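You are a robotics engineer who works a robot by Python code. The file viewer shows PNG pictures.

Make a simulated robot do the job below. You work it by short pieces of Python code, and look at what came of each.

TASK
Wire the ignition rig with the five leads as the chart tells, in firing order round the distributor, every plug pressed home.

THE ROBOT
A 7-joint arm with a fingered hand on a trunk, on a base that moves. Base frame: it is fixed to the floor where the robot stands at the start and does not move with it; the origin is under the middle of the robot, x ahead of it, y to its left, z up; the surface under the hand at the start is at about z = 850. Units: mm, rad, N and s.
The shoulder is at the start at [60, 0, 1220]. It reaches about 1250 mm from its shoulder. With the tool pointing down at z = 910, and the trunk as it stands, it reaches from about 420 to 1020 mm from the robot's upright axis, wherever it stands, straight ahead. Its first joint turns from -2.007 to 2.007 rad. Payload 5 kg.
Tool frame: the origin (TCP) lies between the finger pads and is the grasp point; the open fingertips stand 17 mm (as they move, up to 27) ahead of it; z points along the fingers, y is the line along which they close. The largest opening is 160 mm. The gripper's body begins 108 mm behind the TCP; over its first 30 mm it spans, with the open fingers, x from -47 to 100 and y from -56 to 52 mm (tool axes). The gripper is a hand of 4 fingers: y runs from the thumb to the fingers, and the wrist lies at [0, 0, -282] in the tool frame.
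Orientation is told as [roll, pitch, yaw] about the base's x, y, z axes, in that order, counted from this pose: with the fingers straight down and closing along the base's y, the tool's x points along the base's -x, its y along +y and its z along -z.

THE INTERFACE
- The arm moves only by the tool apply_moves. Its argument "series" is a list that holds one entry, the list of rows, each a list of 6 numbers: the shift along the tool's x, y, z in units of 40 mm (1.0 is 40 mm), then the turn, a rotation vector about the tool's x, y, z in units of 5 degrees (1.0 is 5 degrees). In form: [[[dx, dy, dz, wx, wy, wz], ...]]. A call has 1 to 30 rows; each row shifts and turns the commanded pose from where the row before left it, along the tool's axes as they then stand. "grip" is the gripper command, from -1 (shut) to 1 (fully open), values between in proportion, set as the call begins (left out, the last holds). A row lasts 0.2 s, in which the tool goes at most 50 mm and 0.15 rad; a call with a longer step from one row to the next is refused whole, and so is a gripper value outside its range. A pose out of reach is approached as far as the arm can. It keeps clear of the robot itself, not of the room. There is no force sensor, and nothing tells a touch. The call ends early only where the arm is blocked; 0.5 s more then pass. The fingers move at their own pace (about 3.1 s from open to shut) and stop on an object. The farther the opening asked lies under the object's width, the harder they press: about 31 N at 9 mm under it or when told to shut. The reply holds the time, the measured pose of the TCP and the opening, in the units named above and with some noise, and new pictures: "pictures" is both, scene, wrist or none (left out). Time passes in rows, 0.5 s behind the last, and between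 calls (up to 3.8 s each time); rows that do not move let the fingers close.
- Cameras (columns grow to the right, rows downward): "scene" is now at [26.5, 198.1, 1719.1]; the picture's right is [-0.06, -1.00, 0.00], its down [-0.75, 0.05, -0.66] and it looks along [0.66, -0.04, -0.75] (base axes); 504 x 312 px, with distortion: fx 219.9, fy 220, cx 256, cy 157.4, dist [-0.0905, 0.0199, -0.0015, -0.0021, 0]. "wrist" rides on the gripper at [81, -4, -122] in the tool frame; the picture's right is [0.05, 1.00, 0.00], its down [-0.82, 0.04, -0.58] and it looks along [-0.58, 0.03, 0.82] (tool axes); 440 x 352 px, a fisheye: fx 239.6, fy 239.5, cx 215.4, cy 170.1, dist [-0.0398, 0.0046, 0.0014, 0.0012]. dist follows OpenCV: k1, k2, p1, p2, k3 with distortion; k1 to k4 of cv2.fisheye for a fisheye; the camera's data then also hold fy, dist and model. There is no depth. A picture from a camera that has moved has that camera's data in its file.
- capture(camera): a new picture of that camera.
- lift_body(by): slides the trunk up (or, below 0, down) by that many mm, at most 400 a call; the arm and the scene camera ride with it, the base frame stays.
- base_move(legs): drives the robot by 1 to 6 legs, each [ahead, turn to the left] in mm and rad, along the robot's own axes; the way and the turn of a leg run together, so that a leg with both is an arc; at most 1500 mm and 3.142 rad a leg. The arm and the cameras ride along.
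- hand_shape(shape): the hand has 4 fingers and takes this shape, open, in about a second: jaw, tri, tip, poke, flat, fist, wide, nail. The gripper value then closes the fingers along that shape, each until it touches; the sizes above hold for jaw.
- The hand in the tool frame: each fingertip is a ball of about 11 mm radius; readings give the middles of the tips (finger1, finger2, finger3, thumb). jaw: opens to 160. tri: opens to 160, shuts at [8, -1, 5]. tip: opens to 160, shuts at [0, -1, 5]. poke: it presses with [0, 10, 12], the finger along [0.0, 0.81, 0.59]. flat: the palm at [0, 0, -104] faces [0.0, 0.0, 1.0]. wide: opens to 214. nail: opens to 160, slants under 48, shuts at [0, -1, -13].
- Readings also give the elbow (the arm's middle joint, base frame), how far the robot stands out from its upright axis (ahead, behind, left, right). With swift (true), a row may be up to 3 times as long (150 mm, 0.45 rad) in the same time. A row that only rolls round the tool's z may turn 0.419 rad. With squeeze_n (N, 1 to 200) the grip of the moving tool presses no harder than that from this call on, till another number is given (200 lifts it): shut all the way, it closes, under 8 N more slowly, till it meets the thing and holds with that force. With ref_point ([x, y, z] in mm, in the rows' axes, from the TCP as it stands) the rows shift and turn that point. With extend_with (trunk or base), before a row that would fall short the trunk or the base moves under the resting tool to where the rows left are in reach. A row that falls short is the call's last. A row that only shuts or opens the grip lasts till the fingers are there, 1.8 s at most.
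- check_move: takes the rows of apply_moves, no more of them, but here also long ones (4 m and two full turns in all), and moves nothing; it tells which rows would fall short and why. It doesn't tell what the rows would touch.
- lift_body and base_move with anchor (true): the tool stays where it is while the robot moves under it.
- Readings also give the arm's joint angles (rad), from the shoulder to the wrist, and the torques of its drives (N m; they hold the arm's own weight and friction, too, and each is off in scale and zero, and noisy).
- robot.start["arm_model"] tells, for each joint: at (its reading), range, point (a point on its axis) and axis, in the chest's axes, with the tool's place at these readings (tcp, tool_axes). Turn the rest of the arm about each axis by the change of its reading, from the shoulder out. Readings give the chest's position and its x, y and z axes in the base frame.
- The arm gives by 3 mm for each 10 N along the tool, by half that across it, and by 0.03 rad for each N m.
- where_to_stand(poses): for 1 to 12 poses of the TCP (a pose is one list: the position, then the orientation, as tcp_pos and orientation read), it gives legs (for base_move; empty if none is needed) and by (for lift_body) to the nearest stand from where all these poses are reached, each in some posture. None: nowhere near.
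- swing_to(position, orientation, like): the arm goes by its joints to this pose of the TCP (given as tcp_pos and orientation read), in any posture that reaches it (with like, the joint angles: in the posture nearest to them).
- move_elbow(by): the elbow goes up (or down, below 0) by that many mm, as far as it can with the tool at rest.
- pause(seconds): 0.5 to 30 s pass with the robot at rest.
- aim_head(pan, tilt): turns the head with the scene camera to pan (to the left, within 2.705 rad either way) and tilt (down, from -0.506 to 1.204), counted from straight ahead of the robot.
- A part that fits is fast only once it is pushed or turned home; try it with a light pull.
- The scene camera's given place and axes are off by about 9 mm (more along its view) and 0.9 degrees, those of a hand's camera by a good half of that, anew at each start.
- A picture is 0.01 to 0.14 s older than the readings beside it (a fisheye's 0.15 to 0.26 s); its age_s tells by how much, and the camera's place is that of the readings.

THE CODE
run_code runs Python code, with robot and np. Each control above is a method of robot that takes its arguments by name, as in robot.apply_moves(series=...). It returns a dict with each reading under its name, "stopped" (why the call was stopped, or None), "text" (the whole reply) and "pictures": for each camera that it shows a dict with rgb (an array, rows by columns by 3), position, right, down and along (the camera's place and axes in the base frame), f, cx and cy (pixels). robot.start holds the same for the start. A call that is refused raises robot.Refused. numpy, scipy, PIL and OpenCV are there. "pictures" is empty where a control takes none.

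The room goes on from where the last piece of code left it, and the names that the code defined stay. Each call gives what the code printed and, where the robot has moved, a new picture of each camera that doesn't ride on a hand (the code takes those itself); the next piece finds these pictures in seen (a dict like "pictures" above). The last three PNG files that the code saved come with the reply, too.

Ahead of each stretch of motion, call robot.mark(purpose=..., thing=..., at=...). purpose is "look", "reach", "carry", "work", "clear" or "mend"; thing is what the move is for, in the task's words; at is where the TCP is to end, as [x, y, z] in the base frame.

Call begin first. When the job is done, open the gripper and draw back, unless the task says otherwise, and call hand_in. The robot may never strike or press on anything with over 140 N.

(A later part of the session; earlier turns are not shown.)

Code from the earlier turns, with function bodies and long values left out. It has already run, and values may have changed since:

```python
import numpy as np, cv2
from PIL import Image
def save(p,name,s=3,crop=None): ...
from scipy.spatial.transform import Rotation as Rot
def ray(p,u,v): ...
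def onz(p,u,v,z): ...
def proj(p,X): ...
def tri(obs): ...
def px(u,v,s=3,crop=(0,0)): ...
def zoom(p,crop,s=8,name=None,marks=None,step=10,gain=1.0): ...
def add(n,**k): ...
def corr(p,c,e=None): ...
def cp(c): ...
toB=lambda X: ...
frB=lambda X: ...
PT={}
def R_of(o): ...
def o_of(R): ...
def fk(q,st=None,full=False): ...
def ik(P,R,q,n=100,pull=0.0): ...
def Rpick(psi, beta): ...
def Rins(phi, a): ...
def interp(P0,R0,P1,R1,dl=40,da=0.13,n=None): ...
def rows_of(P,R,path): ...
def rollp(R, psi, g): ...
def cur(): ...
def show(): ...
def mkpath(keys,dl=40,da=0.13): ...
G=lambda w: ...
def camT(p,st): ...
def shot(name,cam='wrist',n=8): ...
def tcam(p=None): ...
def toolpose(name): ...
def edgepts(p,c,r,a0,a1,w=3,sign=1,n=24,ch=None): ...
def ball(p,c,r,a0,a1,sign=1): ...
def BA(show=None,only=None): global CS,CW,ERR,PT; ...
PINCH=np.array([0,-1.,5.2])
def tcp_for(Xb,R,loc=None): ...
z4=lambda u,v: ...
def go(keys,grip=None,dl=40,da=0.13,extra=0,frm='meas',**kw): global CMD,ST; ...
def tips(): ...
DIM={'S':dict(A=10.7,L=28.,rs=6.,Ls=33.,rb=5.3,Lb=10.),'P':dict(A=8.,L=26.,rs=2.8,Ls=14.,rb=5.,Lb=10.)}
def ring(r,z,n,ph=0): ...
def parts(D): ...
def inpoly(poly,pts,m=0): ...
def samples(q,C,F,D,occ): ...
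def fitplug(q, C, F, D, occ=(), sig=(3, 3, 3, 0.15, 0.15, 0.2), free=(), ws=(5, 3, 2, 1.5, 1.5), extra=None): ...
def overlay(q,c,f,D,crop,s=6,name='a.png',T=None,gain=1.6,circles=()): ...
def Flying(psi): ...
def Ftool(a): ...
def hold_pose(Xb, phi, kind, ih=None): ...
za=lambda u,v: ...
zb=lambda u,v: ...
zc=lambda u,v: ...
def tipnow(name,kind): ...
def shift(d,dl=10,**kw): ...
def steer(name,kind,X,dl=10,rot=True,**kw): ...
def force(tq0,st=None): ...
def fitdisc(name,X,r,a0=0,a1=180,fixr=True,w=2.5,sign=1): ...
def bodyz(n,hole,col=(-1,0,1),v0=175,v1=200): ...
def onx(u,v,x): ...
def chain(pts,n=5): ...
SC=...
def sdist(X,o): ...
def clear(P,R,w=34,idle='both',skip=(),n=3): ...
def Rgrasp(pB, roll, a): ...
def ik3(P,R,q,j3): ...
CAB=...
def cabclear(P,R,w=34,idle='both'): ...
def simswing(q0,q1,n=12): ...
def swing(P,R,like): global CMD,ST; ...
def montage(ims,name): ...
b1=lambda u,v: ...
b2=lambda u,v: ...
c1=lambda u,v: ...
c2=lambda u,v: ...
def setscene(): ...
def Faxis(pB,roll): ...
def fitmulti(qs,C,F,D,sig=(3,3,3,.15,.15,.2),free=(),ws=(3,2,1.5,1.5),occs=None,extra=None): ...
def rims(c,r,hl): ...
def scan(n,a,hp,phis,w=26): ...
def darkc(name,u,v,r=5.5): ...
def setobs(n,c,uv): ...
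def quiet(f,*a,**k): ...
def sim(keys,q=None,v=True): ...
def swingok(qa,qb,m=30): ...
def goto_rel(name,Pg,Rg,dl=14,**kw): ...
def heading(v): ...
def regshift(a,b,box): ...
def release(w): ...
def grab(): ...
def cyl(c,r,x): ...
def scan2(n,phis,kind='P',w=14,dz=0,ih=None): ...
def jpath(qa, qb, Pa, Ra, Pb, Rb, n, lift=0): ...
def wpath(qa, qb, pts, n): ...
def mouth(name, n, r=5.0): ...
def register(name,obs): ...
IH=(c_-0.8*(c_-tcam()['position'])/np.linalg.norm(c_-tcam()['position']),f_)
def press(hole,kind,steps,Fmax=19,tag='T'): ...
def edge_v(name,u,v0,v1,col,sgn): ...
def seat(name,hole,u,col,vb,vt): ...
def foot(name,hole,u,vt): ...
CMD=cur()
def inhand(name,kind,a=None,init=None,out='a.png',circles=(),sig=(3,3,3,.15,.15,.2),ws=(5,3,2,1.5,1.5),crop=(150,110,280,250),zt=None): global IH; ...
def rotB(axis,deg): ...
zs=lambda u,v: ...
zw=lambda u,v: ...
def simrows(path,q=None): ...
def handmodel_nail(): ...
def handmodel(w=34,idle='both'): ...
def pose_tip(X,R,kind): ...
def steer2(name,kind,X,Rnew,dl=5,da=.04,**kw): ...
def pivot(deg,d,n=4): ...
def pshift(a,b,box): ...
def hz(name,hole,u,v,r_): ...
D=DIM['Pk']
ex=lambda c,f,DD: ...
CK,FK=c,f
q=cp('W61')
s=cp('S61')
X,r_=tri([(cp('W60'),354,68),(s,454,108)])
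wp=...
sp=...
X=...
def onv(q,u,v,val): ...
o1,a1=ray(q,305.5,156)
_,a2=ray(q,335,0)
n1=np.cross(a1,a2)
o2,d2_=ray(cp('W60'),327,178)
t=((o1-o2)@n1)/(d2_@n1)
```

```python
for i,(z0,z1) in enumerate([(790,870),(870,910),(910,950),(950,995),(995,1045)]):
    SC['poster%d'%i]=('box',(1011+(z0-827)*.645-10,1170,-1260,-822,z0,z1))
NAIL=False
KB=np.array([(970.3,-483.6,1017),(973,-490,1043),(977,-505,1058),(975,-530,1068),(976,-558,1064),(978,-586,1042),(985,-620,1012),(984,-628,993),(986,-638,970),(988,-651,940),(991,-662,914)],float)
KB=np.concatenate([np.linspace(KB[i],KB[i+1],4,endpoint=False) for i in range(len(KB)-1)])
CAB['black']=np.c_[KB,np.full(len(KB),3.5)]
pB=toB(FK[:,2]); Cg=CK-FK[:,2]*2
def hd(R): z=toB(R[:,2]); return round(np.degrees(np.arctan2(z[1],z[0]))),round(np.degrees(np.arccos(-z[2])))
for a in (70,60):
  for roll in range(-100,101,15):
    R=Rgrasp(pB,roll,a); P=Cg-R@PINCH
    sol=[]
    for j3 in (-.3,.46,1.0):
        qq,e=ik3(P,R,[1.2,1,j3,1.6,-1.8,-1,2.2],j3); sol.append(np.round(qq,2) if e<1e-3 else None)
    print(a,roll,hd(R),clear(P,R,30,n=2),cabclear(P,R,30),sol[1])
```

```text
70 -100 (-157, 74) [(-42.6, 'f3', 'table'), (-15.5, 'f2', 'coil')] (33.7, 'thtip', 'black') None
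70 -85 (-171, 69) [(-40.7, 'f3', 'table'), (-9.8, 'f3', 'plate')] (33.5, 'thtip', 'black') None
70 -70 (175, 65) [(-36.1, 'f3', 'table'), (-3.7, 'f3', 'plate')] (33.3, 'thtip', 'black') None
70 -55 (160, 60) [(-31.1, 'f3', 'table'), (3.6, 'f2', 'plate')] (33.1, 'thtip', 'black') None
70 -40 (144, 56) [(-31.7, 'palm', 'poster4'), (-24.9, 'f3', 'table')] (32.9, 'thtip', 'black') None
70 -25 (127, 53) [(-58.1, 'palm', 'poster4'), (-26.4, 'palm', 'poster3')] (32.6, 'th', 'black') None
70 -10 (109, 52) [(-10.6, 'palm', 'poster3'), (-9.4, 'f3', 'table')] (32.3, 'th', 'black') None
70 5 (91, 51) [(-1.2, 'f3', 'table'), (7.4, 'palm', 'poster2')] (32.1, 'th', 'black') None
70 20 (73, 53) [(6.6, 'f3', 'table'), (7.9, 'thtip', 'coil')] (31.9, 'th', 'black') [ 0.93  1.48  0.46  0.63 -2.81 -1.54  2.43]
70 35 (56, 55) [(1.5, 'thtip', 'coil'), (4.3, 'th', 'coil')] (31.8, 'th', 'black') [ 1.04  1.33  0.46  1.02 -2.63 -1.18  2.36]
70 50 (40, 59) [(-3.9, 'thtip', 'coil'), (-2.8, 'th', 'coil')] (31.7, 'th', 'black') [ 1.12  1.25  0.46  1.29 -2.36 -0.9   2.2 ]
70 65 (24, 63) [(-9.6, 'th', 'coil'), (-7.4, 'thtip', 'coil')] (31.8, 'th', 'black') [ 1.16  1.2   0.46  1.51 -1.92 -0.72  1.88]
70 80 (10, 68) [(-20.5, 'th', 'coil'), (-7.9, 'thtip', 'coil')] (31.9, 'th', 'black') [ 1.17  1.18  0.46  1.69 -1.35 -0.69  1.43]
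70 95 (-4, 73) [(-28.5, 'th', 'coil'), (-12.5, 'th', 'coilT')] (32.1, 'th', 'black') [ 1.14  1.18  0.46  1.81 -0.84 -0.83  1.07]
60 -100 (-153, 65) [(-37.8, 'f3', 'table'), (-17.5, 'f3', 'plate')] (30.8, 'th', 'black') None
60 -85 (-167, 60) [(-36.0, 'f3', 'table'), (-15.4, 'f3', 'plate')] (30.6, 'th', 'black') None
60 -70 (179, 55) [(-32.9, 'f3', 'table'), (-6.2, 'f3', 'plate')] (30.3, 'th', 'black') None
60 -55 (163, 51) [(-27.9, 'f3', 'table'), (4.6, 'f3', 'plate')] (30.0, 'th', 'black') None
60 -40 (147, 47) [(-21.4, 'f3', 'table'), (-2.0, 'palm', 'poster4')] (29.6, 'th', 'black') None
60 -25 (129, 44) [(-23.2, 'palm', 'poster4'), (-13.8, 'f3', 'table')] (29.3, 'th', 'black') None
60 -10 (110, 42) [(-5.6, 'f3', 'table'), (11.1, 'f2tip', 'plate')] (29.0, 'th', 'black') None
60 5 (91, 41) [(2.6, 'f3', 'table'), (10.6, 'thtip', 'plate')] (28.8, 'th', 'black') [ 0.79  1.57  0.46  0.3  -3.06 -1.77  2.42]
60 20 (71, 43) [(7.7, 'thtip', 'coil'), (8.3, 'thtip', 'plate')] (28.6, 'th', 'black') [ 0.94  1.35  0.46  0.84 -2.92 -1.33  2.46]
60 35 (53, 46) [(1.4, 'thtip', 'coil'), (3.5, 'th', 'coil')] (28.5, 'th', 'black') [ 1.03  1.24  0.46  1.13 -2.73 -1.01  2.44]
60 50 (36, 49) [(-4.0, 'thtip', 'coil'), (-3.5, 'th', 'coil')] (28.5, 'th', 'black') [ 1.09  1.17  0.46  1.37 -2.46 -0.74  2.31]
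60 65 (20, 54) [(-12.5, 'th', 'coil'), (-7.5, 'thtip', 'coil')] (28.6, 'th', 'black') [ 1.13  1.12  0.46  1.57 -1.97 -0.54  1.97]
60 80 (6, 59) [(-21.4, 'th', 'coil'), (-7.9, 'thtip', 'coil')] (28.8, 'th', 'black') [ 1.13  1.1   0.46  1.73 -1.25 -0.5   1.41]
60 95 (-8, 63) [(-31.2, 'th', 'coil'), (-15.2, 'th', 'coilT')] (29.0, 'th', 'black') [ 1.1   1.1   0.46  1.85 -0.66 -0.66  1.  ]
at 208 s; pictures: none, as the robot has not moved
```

```python
Rg=Rgrasp(pB,27,70); Pg=Cg-Rg@PINCH; print(hd(Rg),clear(Pg,Rg,28,n=4))
pre=(Pg-Rg[:,2]*55+[0,0,12],Rg,35)
mid=(frB([915,-715,975]),Rins(38,56),35)
q_=sim([mid,pre,(Pg,Rg)])
a,b=cur()
for k in [mid,pre,(Pg,Rg,15)]:
    for p_,r_ in interp(a,b,k[0],k[1],k[2],.13): print(toB(p_).round(),clear(p_,r_,100 if k is mid else 40 if k is pre else 28,n=1),cabclear(p_,r_,60))
    a,b=k[0],k[1]
Rc=Rins(45,70); Pc=PT['coil']+[0,0,35]-Rc@PINCH; sim([(Pg+[0,0,60],Rg),(Pc,Rc)],q_)
r_=robot.check_move(series=[rows_of(*cur(),mkpath([mid,pre,(Pg,Rg,30)]))]); print(r_['text'])
```

```text
(65, 54) [(5.1, 'thtip', 'coil'), (7.3, 'thtip', 'plate'), (8.4, 'th', 'coil'), (9.9, 'f3', 'table')]
[ 915. -715.  975.] [ 1.15  1.02  0.31  1.45 -2.25 -1.    2.46] 0.0 elbow [ 478. -632. 1446.]
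[ 974. -717.  928.] [ 0.96  1.35  0.28  0.76 -2.58 -1.49  2.37] 0.0 elbow [ 577. -630. 1287.]
[ 993. -677.  884.] [ 0.93  1.37  0.29  0.83 -2.56 -1.39  2.34] 0.0 elbow [ 590. -621. 1277.]
[ 873. -674. 1001.] [(76.4, 'thtip', 'coil')] (95.9, 'thtip', 'black')
[ 882. -682.  996.] [(71.9, 'thtip', 'coil')] (92.6, 'thtip', 'black')
[ 890. -690.  991.] [(68.2, 'thtip', 'coil')] (90.3, 'thtip', 'black')
[ 898. -698.  986.] [(65.6, 'thtip', 'coil')] (88.6, 'thtip', 'black')
[ 907. -707.  980.] [(64.4, 'thtip', 'coil')] (87.3, 'thtip', 'black')
[ 915. -715.  975.] [(64.7, 'thtip', 'coil')] (86.5, 'thtip', 'black')
[ 927. -715.  966.] [(43.9, 'f3', 'poster1')] (79.5, 'thtip', 'black')
[ 939. -716.  956.] [(26.0, 'f3', 'poster2')] (72.2, 'thtip', 'black')
[ 950. -716.  947.] [(9.1, 'f3', 'poster2')] (64.8, 'f2tip', 'black')
[ 962. -717.  937.] [(9.5, 'f3', 'poster2')] (58.3, 'thtip', 'black')
[ 974. -717.  928.] [(9.1, 'f3', 'poster2')] (52.3, 'thtip', 'black')
[ 978. -709.  919.] [(14.9, 'f3', 'poster2')] (45.4, 'thtip', 'black')
[ 981. -701.  910.] [(20.5, 'f3', 'poster2')] (40.4, 'thtip', 'black')
[ 985. -693.  901.] [(21.8, 'thtip', 'coil')] (38.0, 'thtip', 'black')
[ 989. -685.  892.] [(13.4, 'thtip', 'coil')] (38.4, 'thtip', 'black')
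[ 993. -677.  884.] [(5.1, 'thtip', 'coil')] (41.6, 'thtip', 'black')
[ 993. -677.  944.] [ 0.94  1.28  0.29  0.89 -2.56 -1.41  2.37] 0.0 elbow [ 583. -618. 1322.]
[ 967. -627. 1011.] [ 1.15  1.08  0.45  1.45 -2.19 -1.1   2.38] 0.0 elbow [ 487. -641. 1421.]
every row is in reach
fingertips at the last pose, as now bent (base frame): [[1301.0, -194.0, 933.0], [1206.0, -218.0, 893.0], [1311.0, -229.0, 885.0], [1159.0, -224.0, 887.0]]
at 208 s; pictures: scene
```

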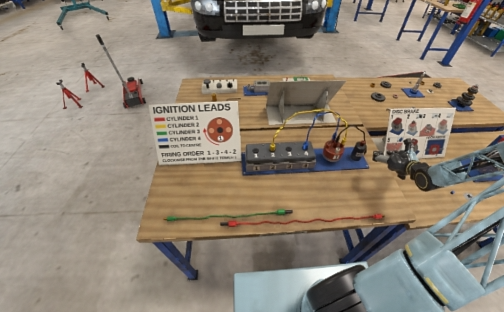

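```python
pre=(Pg-Rg[:,2]*42+[0,0,14],Rg,30)
mid=(frB([915,-705,975]),Rins(46,55),35)
a,b=cur(); m=[]
for k in [mid,pre]:
    for p_,r_ in interp(a,b,k[0],k[1],k[2],.13): m.append(clear(p_,r_,110 if k is mid else 60,n=1)[0])
    a,b=k[0],k[1]
print(m)
robot.mark(purpose='reach',thing='free plug of the black lead',at=list(Pg))
ST=robot.hand_shape(shape='tip'); NAIL=False
go([mid,pre],grip=G(28),frm='cmd'); shot('W62'); shot('S62','scene')
overlay(cp('W62'),CK,FK,DIM['Pk'],(100,20,320,240),4.5,'a.png')
```

```text
[(79.5, 'thtip', 'coil'), (76.7, 'thtip', 'coil'), (74.4, 'thtip', 'coil'), (72.6, 'thtip', 'coil'), (71.4, 'thtip', 'coil'), (70.9, 'thtip', 'coil'), (55.6, 'f3', 'poster1'), (35.2, 'f3', 'poster2'), (19.7, 'f3', 'poster2'), (18.6, 'f3', 'poster2'), (15.8, 'f3', 'poster2')]
t 212.0 stop None tcpB [ 977.77 -709.4   922.2 ] grip 29.0 q [0.92, 1.344, 0.197, 0.782, -2.498, -1.489, 2.346] tips [[29.8, 123.1, -13.3], [0.0, 16.0, 3.4], [-30.3, 121.3, -12.9], [0.3, -28.4, 2.8]] tq [0.08, -46.71, 4.58, -14.66, 1.34, -0.54, -0.3]
   off aim [-0.58 -1.64 -0.17] [ 0.2  -0.19  0.09]
at 212 s; pictures: scene, a.png
```

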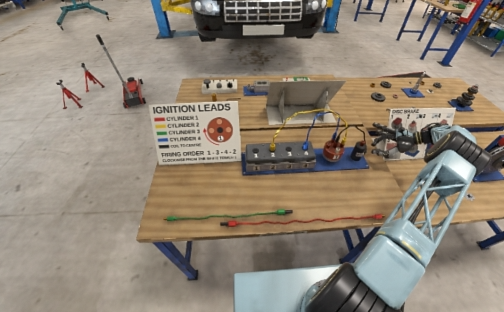

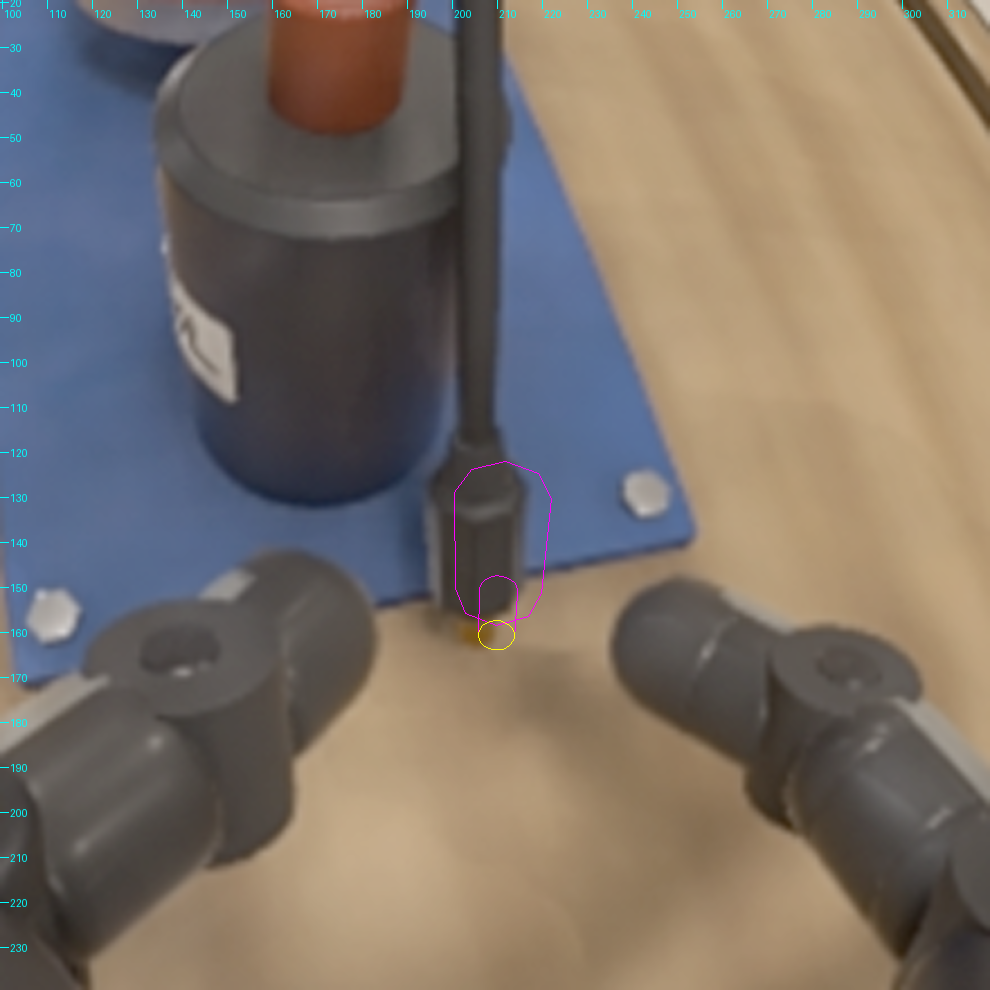

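```python
print(proj(cp('W62'),PT['coil']))
b1=onz(cp('W61'),208.4,188.2,861); print(toB(b1),proj(cp('W62'),b1))
PT['bolt1']=b1
try:
    o={'coil':mouth('W62','coil'),'bolt1':np.array([111.3,156.2])}; register('W62',o)
except Exception as e: print(e)
C0,r_=tri([(cp('W61'),*proj(cp('W61'),CK)[0]),(cp('W62'),205.3,140.5)]); print(toB(C0),r_)
best=[]
for r0 in (0,15,30):
    c,f,DD,T,e=fitmulti([cp('W61'),cp('W62')],C0,Faxis(toB(FK[:,2]),r0),D); print(toB(c),toB(f[:,2]),toB(f[:,0]),e,'tip',toB(c+f[:,2]*28.75)); best.append((e,c,f,T))
e,c,f,T=min(best,key=lambda x:x[0]); overlay(cp('W62'),c,f,D,(175,105,235,175),12,'a.png',T[1]); CK,FK=c,f
zoom(cp('W62'),(0,0,440,352),2.5,'b.png',gain=1.3,marks=proj(cp('W62'),np.array([PT['coil'],b1])))
```

```text
[[177.16  12.46]]
[ 907.27 -662.5   861.  ] [[113.58 157.56]]
coil seen-pred [-0.65 -0.02] r 3.9
reg [ 0.24 -1.15  0.63] res [-0.2 -0.2  1.8  0.3]
[ 989.17 -674.11  882.99] [1.2, 1.2]
[ 989.5  -673.85  882.4 ] [ 0.06 -0.31 -0.95] [ 0.51 -0.81  0.3 ] 0.2900463421019749 tip [ 991.24 -682.8   855.13]
[ 989.27 -673.88  882.79] [ 0.06 -0.32 -0.95] [-0.17 -0.94  0.3 ] 0.2808268659966746 tip [ 991.03 -682.98  855.57]
[ 989.29 -673.89  882.75] [ 0.06 -0.32 -0.95] [-0.18 -0.94  0.3 ] 0.2729084776970016 tip [ 991.03 -682.96  855.53]
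at 212 s; pictures: a.png, b.png
```

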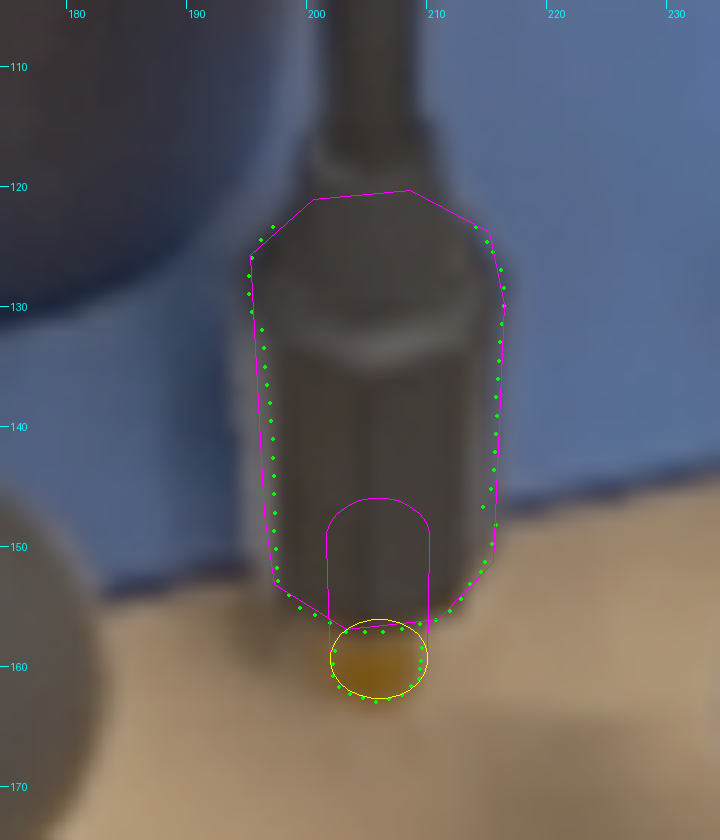

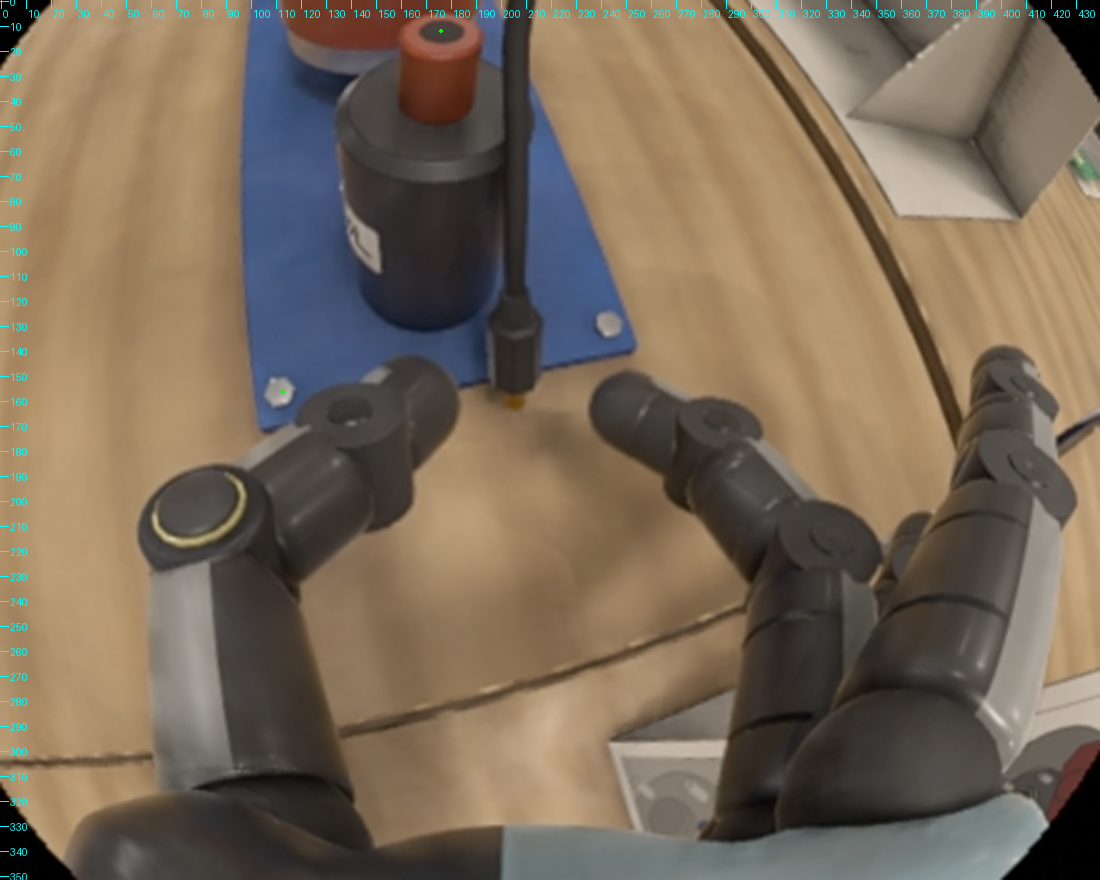

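```python
pB=toB(FK[:,2]); Cg=CK-FK[:,2]*1.5
Rg=Rgrasp(pB,23,71); Pg=Cg-Rg@PINCH; print(hd(Rg),clear(Pg,Rg,29,n=4))
r_=robot.capture(camera='wrist'); print({k:r_[k] for k in r_ if k in('fingertips','grip_width')})
goto_rel('W62',Pg,Rg,dl=12); shot('W63')
P,R=toolpose('W63'); print('plug in tool',R.T@(CK-P))
overlay(cp('W63'),CK,FK,D,(150,110,280,240),7,'a.png')
```

```text
(74, 54) [(9.3, 'thtip', 'coil'), (11.6, 'thtip', 'plate'), (11.7, 'f3', 'table'), (13.5, 'th', 'coil')]
{}
t 213.5 stop None tcpB [ 989.35 -674.91  887.2 ] grip 28.8 q [0.834, 1.447, 0.112, 0.637, -2.461, -1.606, 2.307] tips [[30.4, 124.4, -14.1], [-0.6, 24.0, 5.9], [-30.2, 125.1, -14.9], [-0.1, -26.9, 4.4]] tq [-0.06, -46.69, 3.63, -14.97, 1.27, -0.58, -0.21]
   off aim [0.05 0.03 0.69] [-0.07 -0.17  0.08]
plug in tool [-3.06 -0.99  3.74]
at 214 s; pictures: scene, a.png
```

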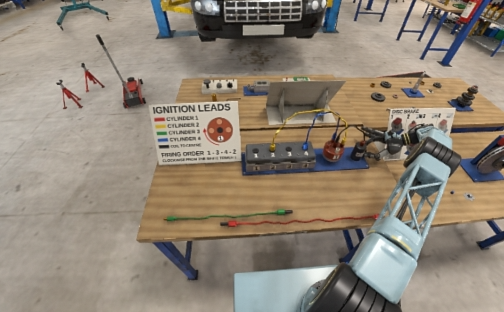

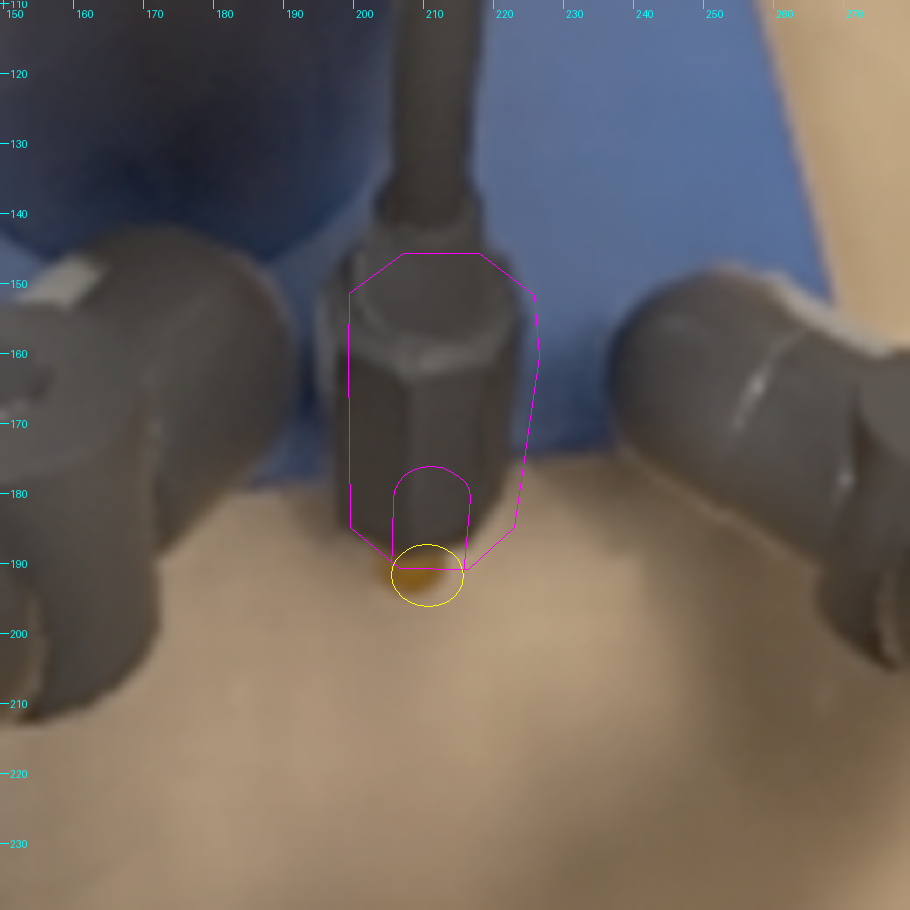

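```python
PT['bolt2']=onz(cp('W62'),243,129.2,861); print(toB(PT['bolt2']),proj(cp('W63'),np.array([PT['bolt2'],PT['bolt1']])))
zoom(cp('W63'),(0,0,440,352),2.5,'b.png',gain=1.3,marks=proj(cp('W63'),np.array([PT['bolt2'],PT['bolt1']])))
c,f,DD,T,e=fitmulti([cp('W61'),cp('W62'),cp('W63')],CK,FK,D,ws=(4,3,2,1.5)); P,R=toolpose('W63'); print(toB(c),e,R.T@(c-P),R.T@f[:,2])
c,f,DD,T,e=fitmulti([cp('W63')],c,f,D,sig=(1.5,1.5,1.5,.03,.03,.2),ws=(3,2,1.5)); print(toB(c),e,R.T@(c-P),R.T@f[:,2])
overlay(cp('W63'),c,f,D,(150,110,280,240),7,'a.png',T[0])
```

```text
[1034.01 -662.14  861.  ] [[260.94 157.74]
 [ 97.08 174.97]]
[ 988.09 -673.54  884.26] 0.32861611170905913 [-1.66 -2.03  2.85] [-0.94 -0.02  0.35]
[ 988.89 -671.64  879.7 ] 0.2279674020672868 [-4.16 -2.21  7.18] [-0.95 -0.02  0.32]
at 214 s; pictures: b.png, a.png
```

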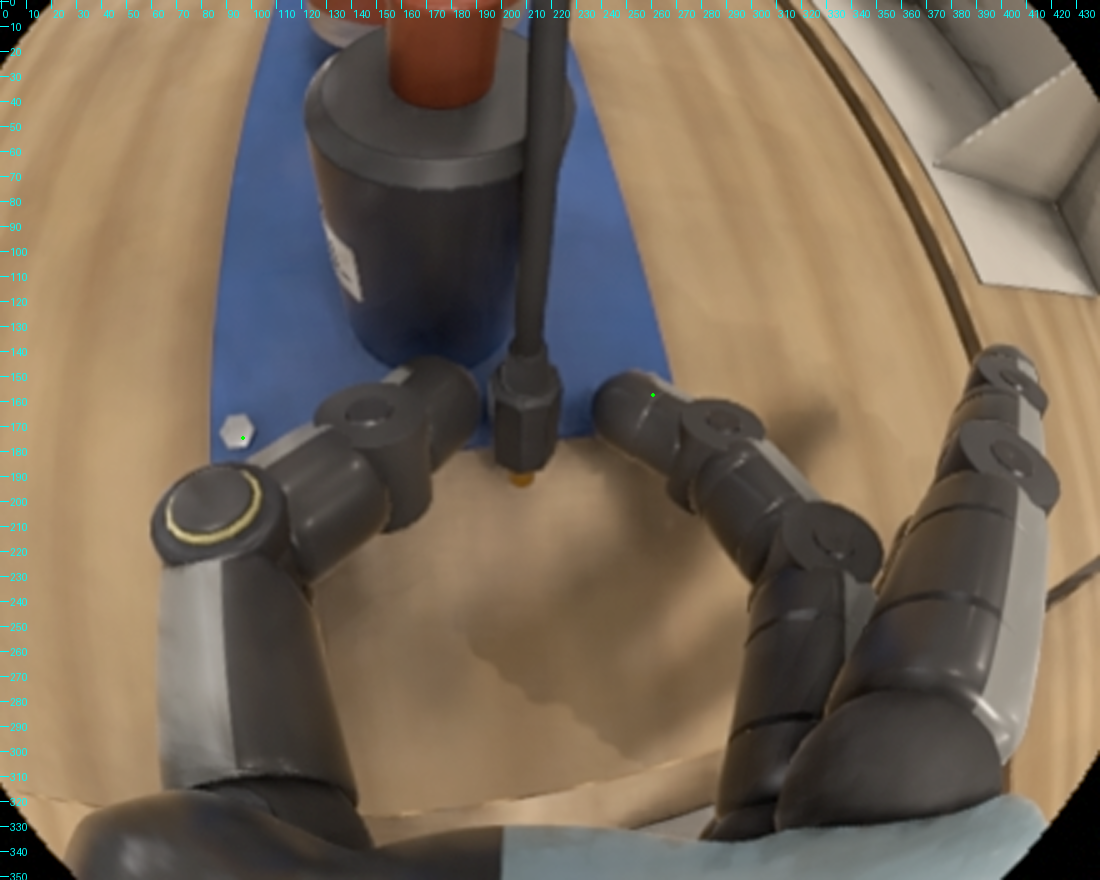

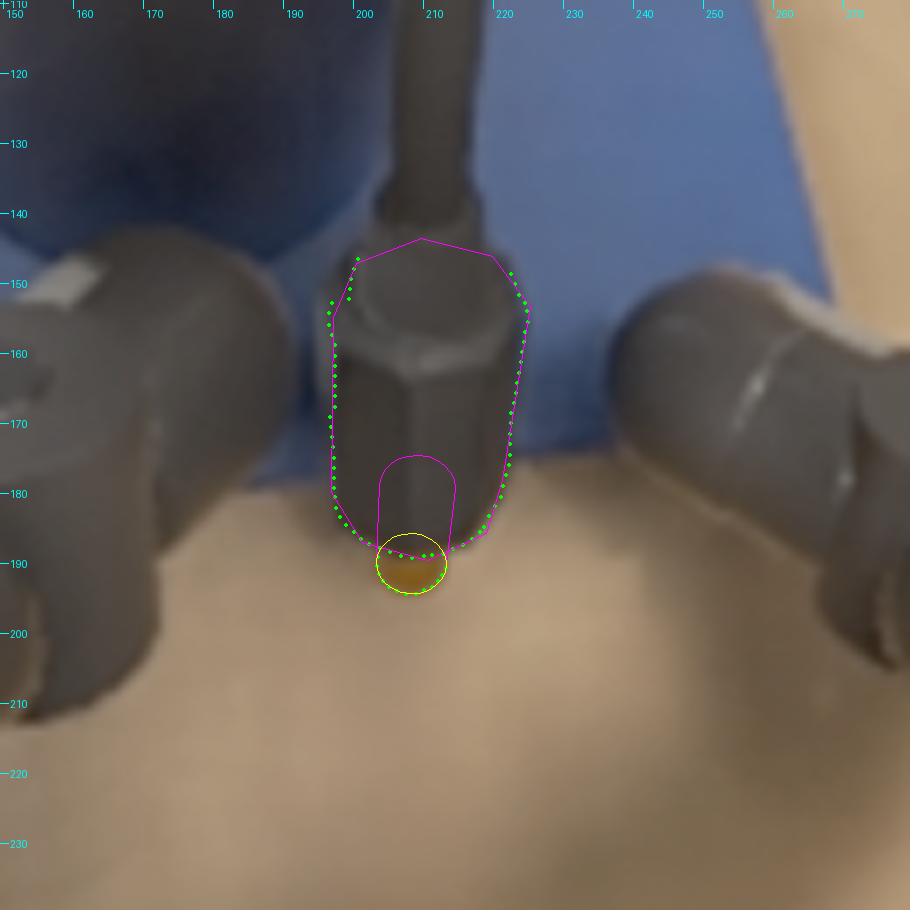

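```python
register('W63',{'bolt1':np.array([95.2,172.7])}); P,R=toolpose('W63')
for r0 in (0,22):
    c,f,DD,T,e=fitmulti([cp('W61'),cp('W62'),cp('W63')],CK,Faxis(toB(FK[:,2]),r0),D,ws=(4,3,2,1.5)); print(toB(c),e,R.T@(c-P),R.T@f[:,2],R.T@f[:,0], 'pinch in plug',f.T@(P+R@PINCH-c))
```

```text
reg [ 1.24 -1.58 -0.64] res [0.1 0.1]
[ 988.62 -674.06  884.13] 0.24563572368208908 [-0.59 -2.91  3.22] [-0.95  0.    0.31] [-0.3   0.32 -0.9 ] pinch in plug [-1.35 -2.46  0.06]
[ 989.21 -673.88  883.02] 0.2304481834978101 [-1.37 -2.5   4.16] [-0.95 -0.    0.32] [-0.32  0.05 -0.95] pinch in plug [-1.34 -1.57 -0.98]
at 214 s; pictures: none, as the robot has not moved
```

```python
grab(); shot('W64'); P,R=toolpose('W63')
inhand('W64','Pk',init=(R.T@(c-P)+[0,1.5,0],R.T@f),sig=(1.5,1.5,1.5,.1,.1,.3),ws=(3,2,1.5,1.5))
```

```text
t 215.0 stop None tcpB [ 989.71 -675.08  886.9 ] grip 14.7 q [0.834, 1.447, 0.112, 0.635, -2.461, -1.606, 2.307] tips [[29.9, 113.0, -4.9], [0.4, 15.8, 5.5], [-30.0, 113.0, -5.1], [-0.2, -18.1, 3.5]] tq [0.06, -46.89, 2.85, -15.34, 1.28, -0.74, -0.27]
   off aim [ 0.41 -0.14  0.39] [-0.01 -0.28  0.05]
in hand: centre [-1.85  0.83  3.2 ] a 71.2 side 0.0 pinch in plug [-2.65  1.58 -1.11] tip [-29.07   0.83  12.46] res 0.16 | tipB [ 993.13 -683.24  856.81] axisB [ 0.06 -0.32 -0.95]
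at 215 s; pictures: scene, a.png
```

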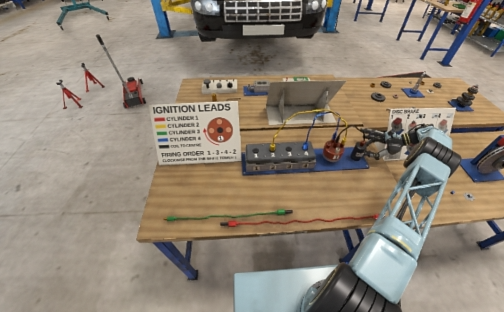

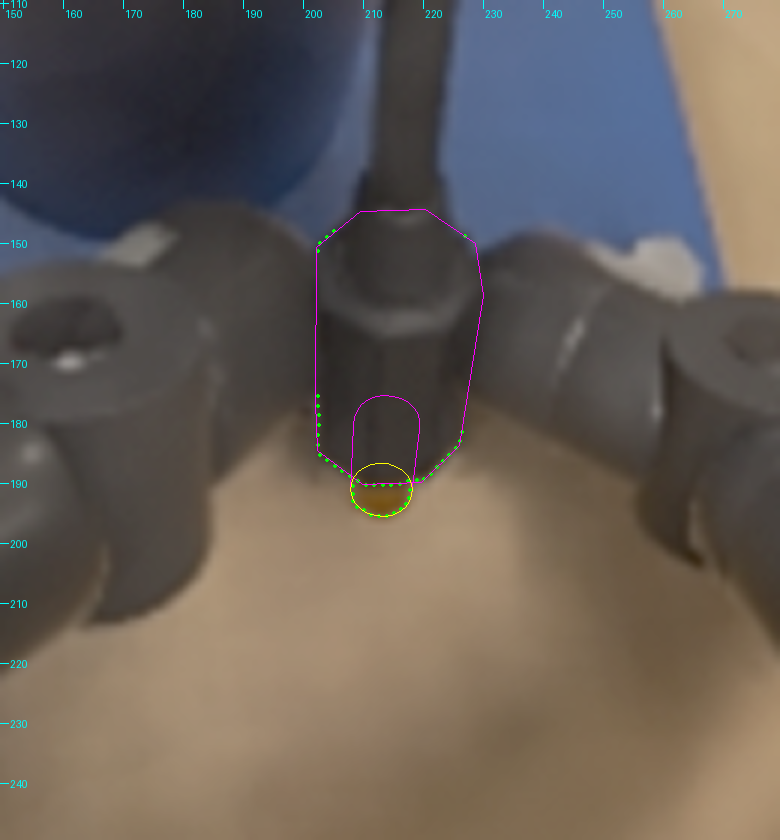

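```python
P,R=CMD
P3,R3=hold_pose(toB(PT['coil'])+[0,0,9],55,'Pk')
R2=Rot.from_rotvec(Rot.from_matrix(R3@R.T).as_rotvec()*.8).as_matrix()@R
k1=(P+[0,0,25],R,14); k2=(frB([984,-668,1003]),R2,28); k2b=(P3+frB([3,-16,6]),R3,22); k3=(P3,R3,12)
sim([k1,k2,k2b,k3]); a,b=P,R
tipl=IH[0]+IH[1][:,2]*28.75
for k in [k1,k2,k2b,k3]:
    for p_,r_ in interp(a,b,k[0],k[1],k[2],.13): print(toB(p_+r_@tipl).round(),clear(p_,r_,15,n=1), round(min(sdist(toB(p_+r_@tipl)[None],SC[s_])[0] for s_ in ('coil','coilT')),1))
    a,b=k[0],k[1]
```

```text
[ 989. -675.  912.] [ 0.84  1.4   0.11  0.67 -2.46 -1.61  2.31] 0.0 elbow [ 620. -598. 1260.]
[ 984. -668. 1003.] [ 0.96  1.21  0.21  1.03 -2.24 -1.48  2.43] 0.0 elbow [ 565. -621. 1355.]
[ 971. -640. 1021.] [ 1.    1.13  0.24  1.24 -2.16 -1.4   2.4 ] 0.0 elbow [ 545. -619. 1397.]
[ 968. -624. 1015.] [ 0.99  1.11  0.25  1.29 -2.15 -1.37  2.37] 0.0 elbow [ 544. -616. 1404.]
[ 993. -683.  869.] [(7.4, 'thtip', 'coil')] 39.1
[ 993. -683.  881.] [(7.4, 'thtip', 'coil')] 39.1
[ 991. -679.  903.] [(3.9, 'thtip', 'coil')] 35.2
[ 989. -676.  926.] [(0.5, 'thtip', 'coil')] 31.2
[ 987. -672.  949.] [(13.2, 'thtip', 'coil')] 27.3
[ 986. -668.  971.] [(22.2, 'thtip', 'coilT')] 29.8
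[ 980. -653.  980.] [(24.3, 'thtip', 'coilT')] 23.9
[ 973. -639.  989.] [(32.5, 'thtip', 'coilT')] 16.6
[ 972. -631.  986.] [(29.8, 'thtip', 'coilT')] 12.0
[ 970. -623.  983.] [(28.1, 'thtip', 'coilT')] 9.0
at 215 s; pictures: none, as the robot has not moved
```

```python
Rh=Rot.from_rotvec(Rot.from_matrix(R3@R.T).as_rotvec()*.45).as_matrix()@R
k1=(frB([992,-679,912]),R,14); k1b=(frB([991,-680,968]),Rh,28); k2=(frB([984,-667,1008]),R2,28)
a,b=P,R; m=[]
for k in [k1,k1b,k2,k2b,k3]:
    for p_,r_ in interp(a,b,k[0],k[1],k[2],.13): m.append(clear(p_,r_,15,n=1)[0][0])
    a,b=k[0],k[1]
print(m)
robot.mark(purpose='carry',thing='black lead plug to the coil',at=list(P3))
go([k1,k1b,k2,k2b,k3],frm='cmd'); shot('W65'); TQ0=ST['joint torques']
inhand('W65','Pk',init=IH,sig=(1.5,1.5,1.5,.1,.1,.3),ws=(3,2,1.5,1.5),circles=[(PT['coil'],5),(PT['coil'],9)])
zoom(cp('W65'),(0,0,440,352),2.5,'b.png',gain=1.3)
```

```text
[9.4, 11.5, 10.5, 9.6, 11.6, 18.7, 25.5, 26.6, 32.5, 29.8, 28.1]
t 217.7 stop None tcpB [ 969.2  -625.15 1015.7 ] grip 14.8 q [0.99, 1.11, 0.237, 1.285, -2.147, -1.381, 2.368] tips [[30.0, 94.7, 5.0], [0.4, 15.8, 5.5], [-30.0, 93.7, 4.7], [0.3, -17.0, 3.4]] tq [-0.06, -41.97, 4.79, -13.18, 1.13, -1.27, -0.19]
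   off aim [ 1.21 -1.11  0.88] [ 0.19  0.06 -0.09]
in hand: centre [-3.3   0.88  4.99] a 72.9 side -0.2 pinch in plug [-1.53  1.61 -3.08] tip [-30.77   0.78  13.45] res 0.11 | tipB [ 970.22 -623.12  981.63] axisB [-0.02 -0.02 -1.  ]
at 218 s; pictures: scene, a.png, b.png
```

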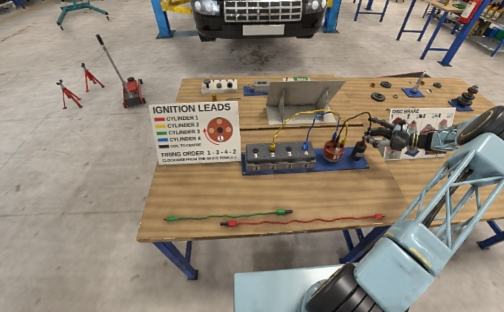

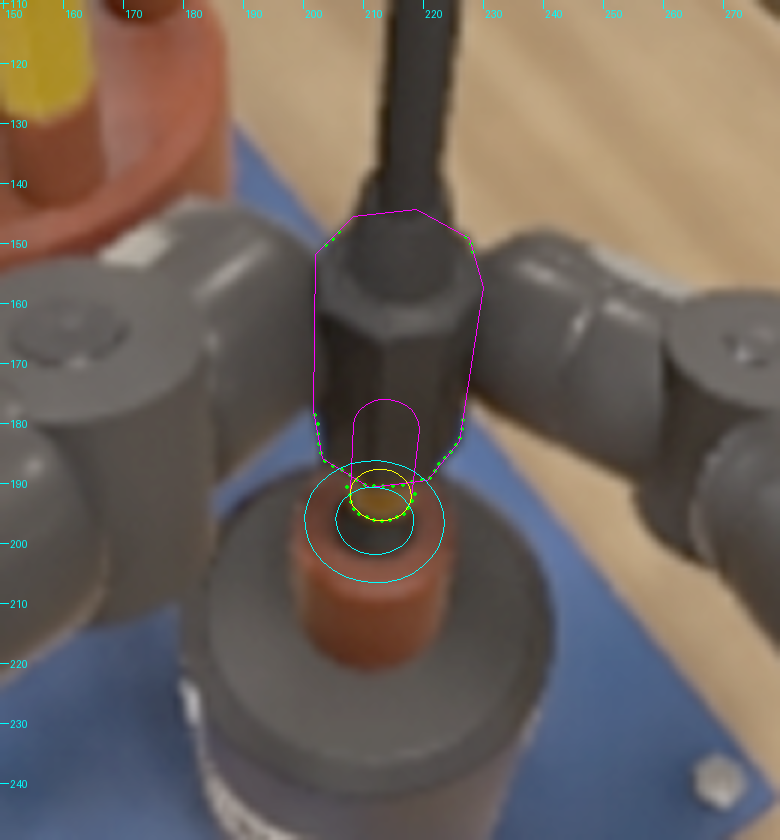

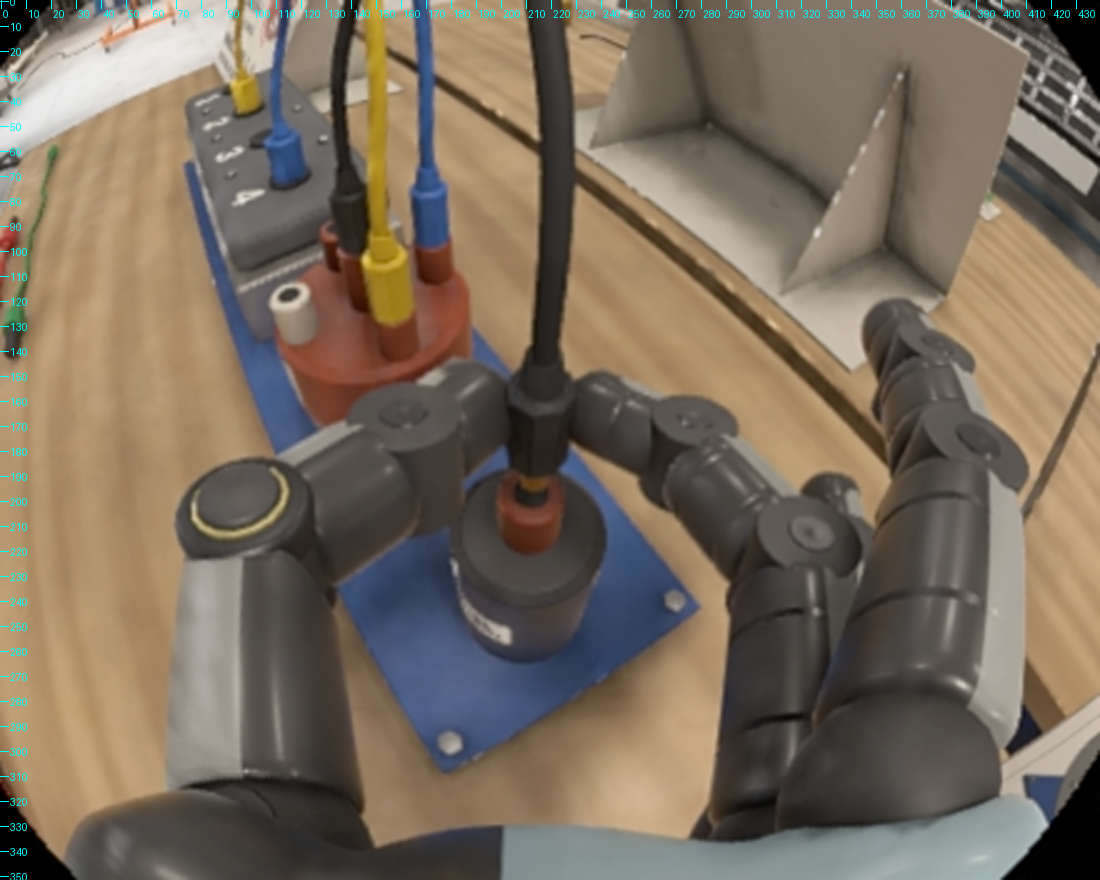

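```python
cc,r_,e=fitdisc('W65',PT['coil'],5.0,0,180); print(toB(cc),e)
cc2,r2,e=fitdisc('W65',PT['coil'],5.0,0,180,fixr=False); print(toB(cc2),r2,e)
o={'coil':proj(cp('W65'),cc)[0],'t1':mouth('W65','t1')}; register('W65',o)
c_,f_=IH; IH=(c_+(np.array([-2.5,.85,4.1])-c_),f_)   # mean of the two in-hand fits along the line of sight
t,ax=tipnow('W65','Pk'); print(toB(t),toB(ax),toB(PT['coil']))
```

```text
[ 969.57 -623.29  974.29] 0.3047023980936016
[ 969.8  -622.82  974.29] 5.4143368028088865 0.21482377642232878
t1 seen-pred [-0.61 -0.48] r 3.3
reg [ 0.72  1.1  -1.05] res [-0.  -0.3  0.   0.5]
[ 970.59 -622.53  981.6 ] [-0.02 -0.02 -1.  ] [ 970.06 -622.52  974.29]
at 218 s; pictures: none, as the robot has not moved
```

```python
steer('W65','Pk',PT['coil']+[0,0,-1.5],dl=5); shot('W66'); print(force(TQ0))
t,ax=tipnow('W66','Pk'); print(toB(t),toB(ax))
zoom(cp('W66'),(175,150,250,225),12,'a.png',gain=1.8)
```

```text
t 218.6 stop None tcpB [ 967.35 -625.86 1007.  ] grip 14.8 q [0.995, 1.136, 0.243, 1.269, -2.138, -1.398, 2.356] tips [[30.0, 94.7, 5.0], [0.4, 15.8, 5.5], [-30.0, 93.7, 4.7], [0.3, -17.0, 3.4]] tq [0.11, -42.98, 5.16, -11.78, 1.43, -1.02, -0.21]
   off aim [ 0.49 -1.08  1.08] [ 0.29 -0.08  0.02]
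[-0.74 -0.17  0.11]
[ 971.   -623.46  974.32] [-0.  0. -1.]
at 219 s; pictures: scene, a.png
```

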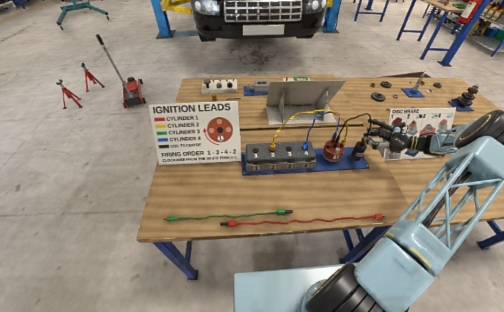

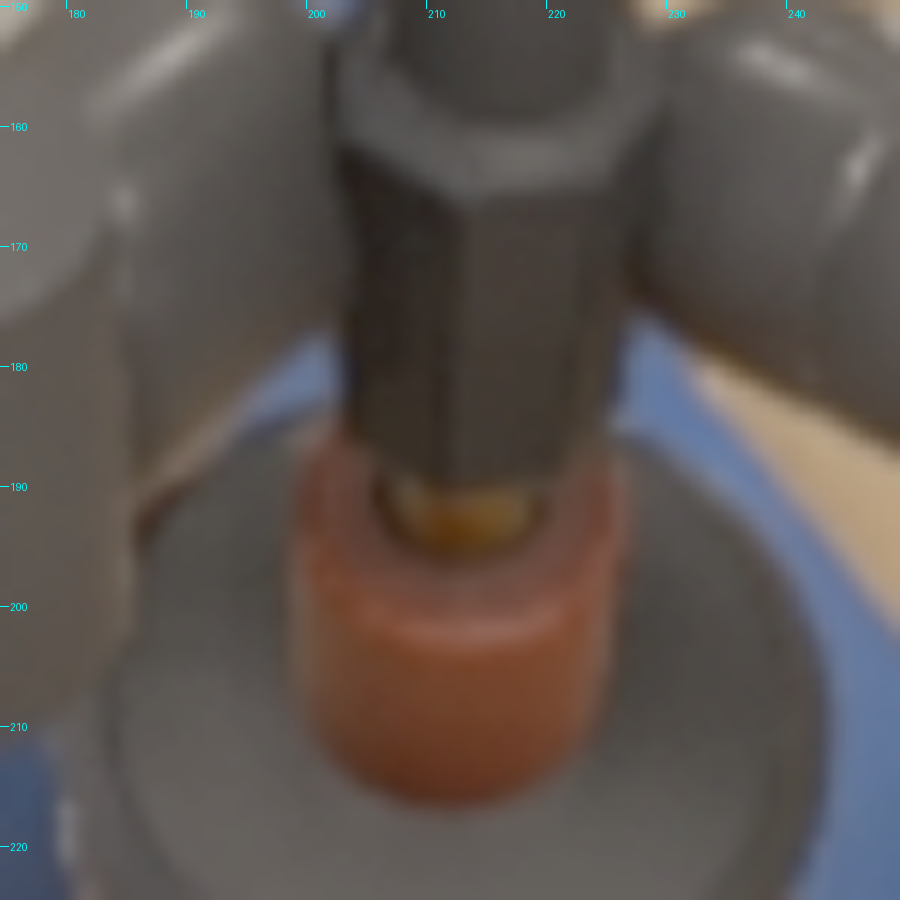

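```python
robot.mark(purpose='work',thing='black lead plug in the coil',at=list(CMD[0]-[0,0,14]))
TQ0=ST['joint torques']
n=press('coil','Pk',[7,6,6,4,3],Fmax=18.5)
shot('W67',n=12); print(force(TQ0), toB(cur()[0]), toB(CMD[0]))
zoom(cp('W67'),(175,140,250,225),11,'a.png',gain=1.8)
```

```text
0 cmd 998.9 depth 3.7 F [-0.7   0.72  4.82] None
1 cmd 992.9 depth 9.7 F [-0.28  1.85  8.31] None
2 cmd 986.9 depth 14.5 F [ 1.33  0.74 10.85] None
3 cmd 982.9 depth 15.0 F [ 0.36  0.58 16.02] None
4 cmd 979.9 depth 15.7 F [-2.13  1.46 23.77] None
[-2.13  1.46 23.77] [ 967.99 -623.95  990.9 ] [ 966.86 -624.77  979.92]
at 222 s; pictures: scene, a.png
```

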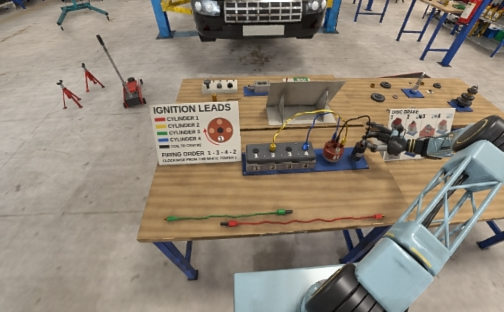

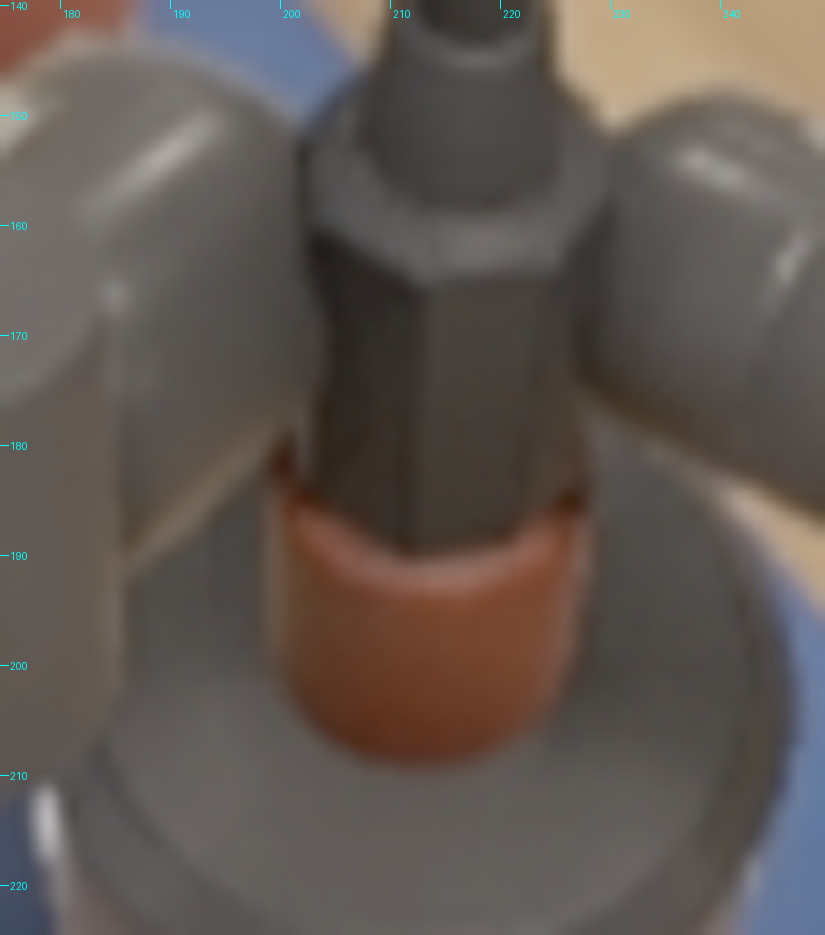

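```python
robot.mark(purpose='work',thing='light pull on the black plug in the coil',at=list(CMD[0]+[0,0,14]))
quiet(shift,[0,0,14],dl=7); shot('W68',n=12); print(force(TQ0), toB(cur()[0]), toB(CMD[0]))
a=zoom(cp('W67'),(175,140,250,225),8,None,gain=1.8); b=zoom(cp('W68'),(175,140,250,225),8,None,gain=1.8)
im=Image.new('RGB',(a.width*2,a.height)); im.paste(a,(0,0)); im.paste(b,(a.width,0)); im.save('a.png')
print('W66 rim',hz('W66','coil',212.5,203,10),'foot',hz('W66','coil',212,217,10)); print('W67 body',hz('W67','coil',213,190.2,8.4),'rim',hz('W67','coil',213,193.5,10),'foot',hz('W67','coil',212.5,209.2,10))
shot('S68','scene'); zoom(cp('S68'),(140,95,420,240),5,'b.png')
```

```text
[ 2.72 -0.72 -5.49] [ 967.99 -625.16  992.2 ] [ 966.86 -624.77  993.92]
W66 rim 975.1611328654437 foot 952.1650046189957
W67 body 975.758307440688 rim 974.2277022016094 foot 952.2559107582701
at 222 s; pictures: scene, a.png, b.png
```

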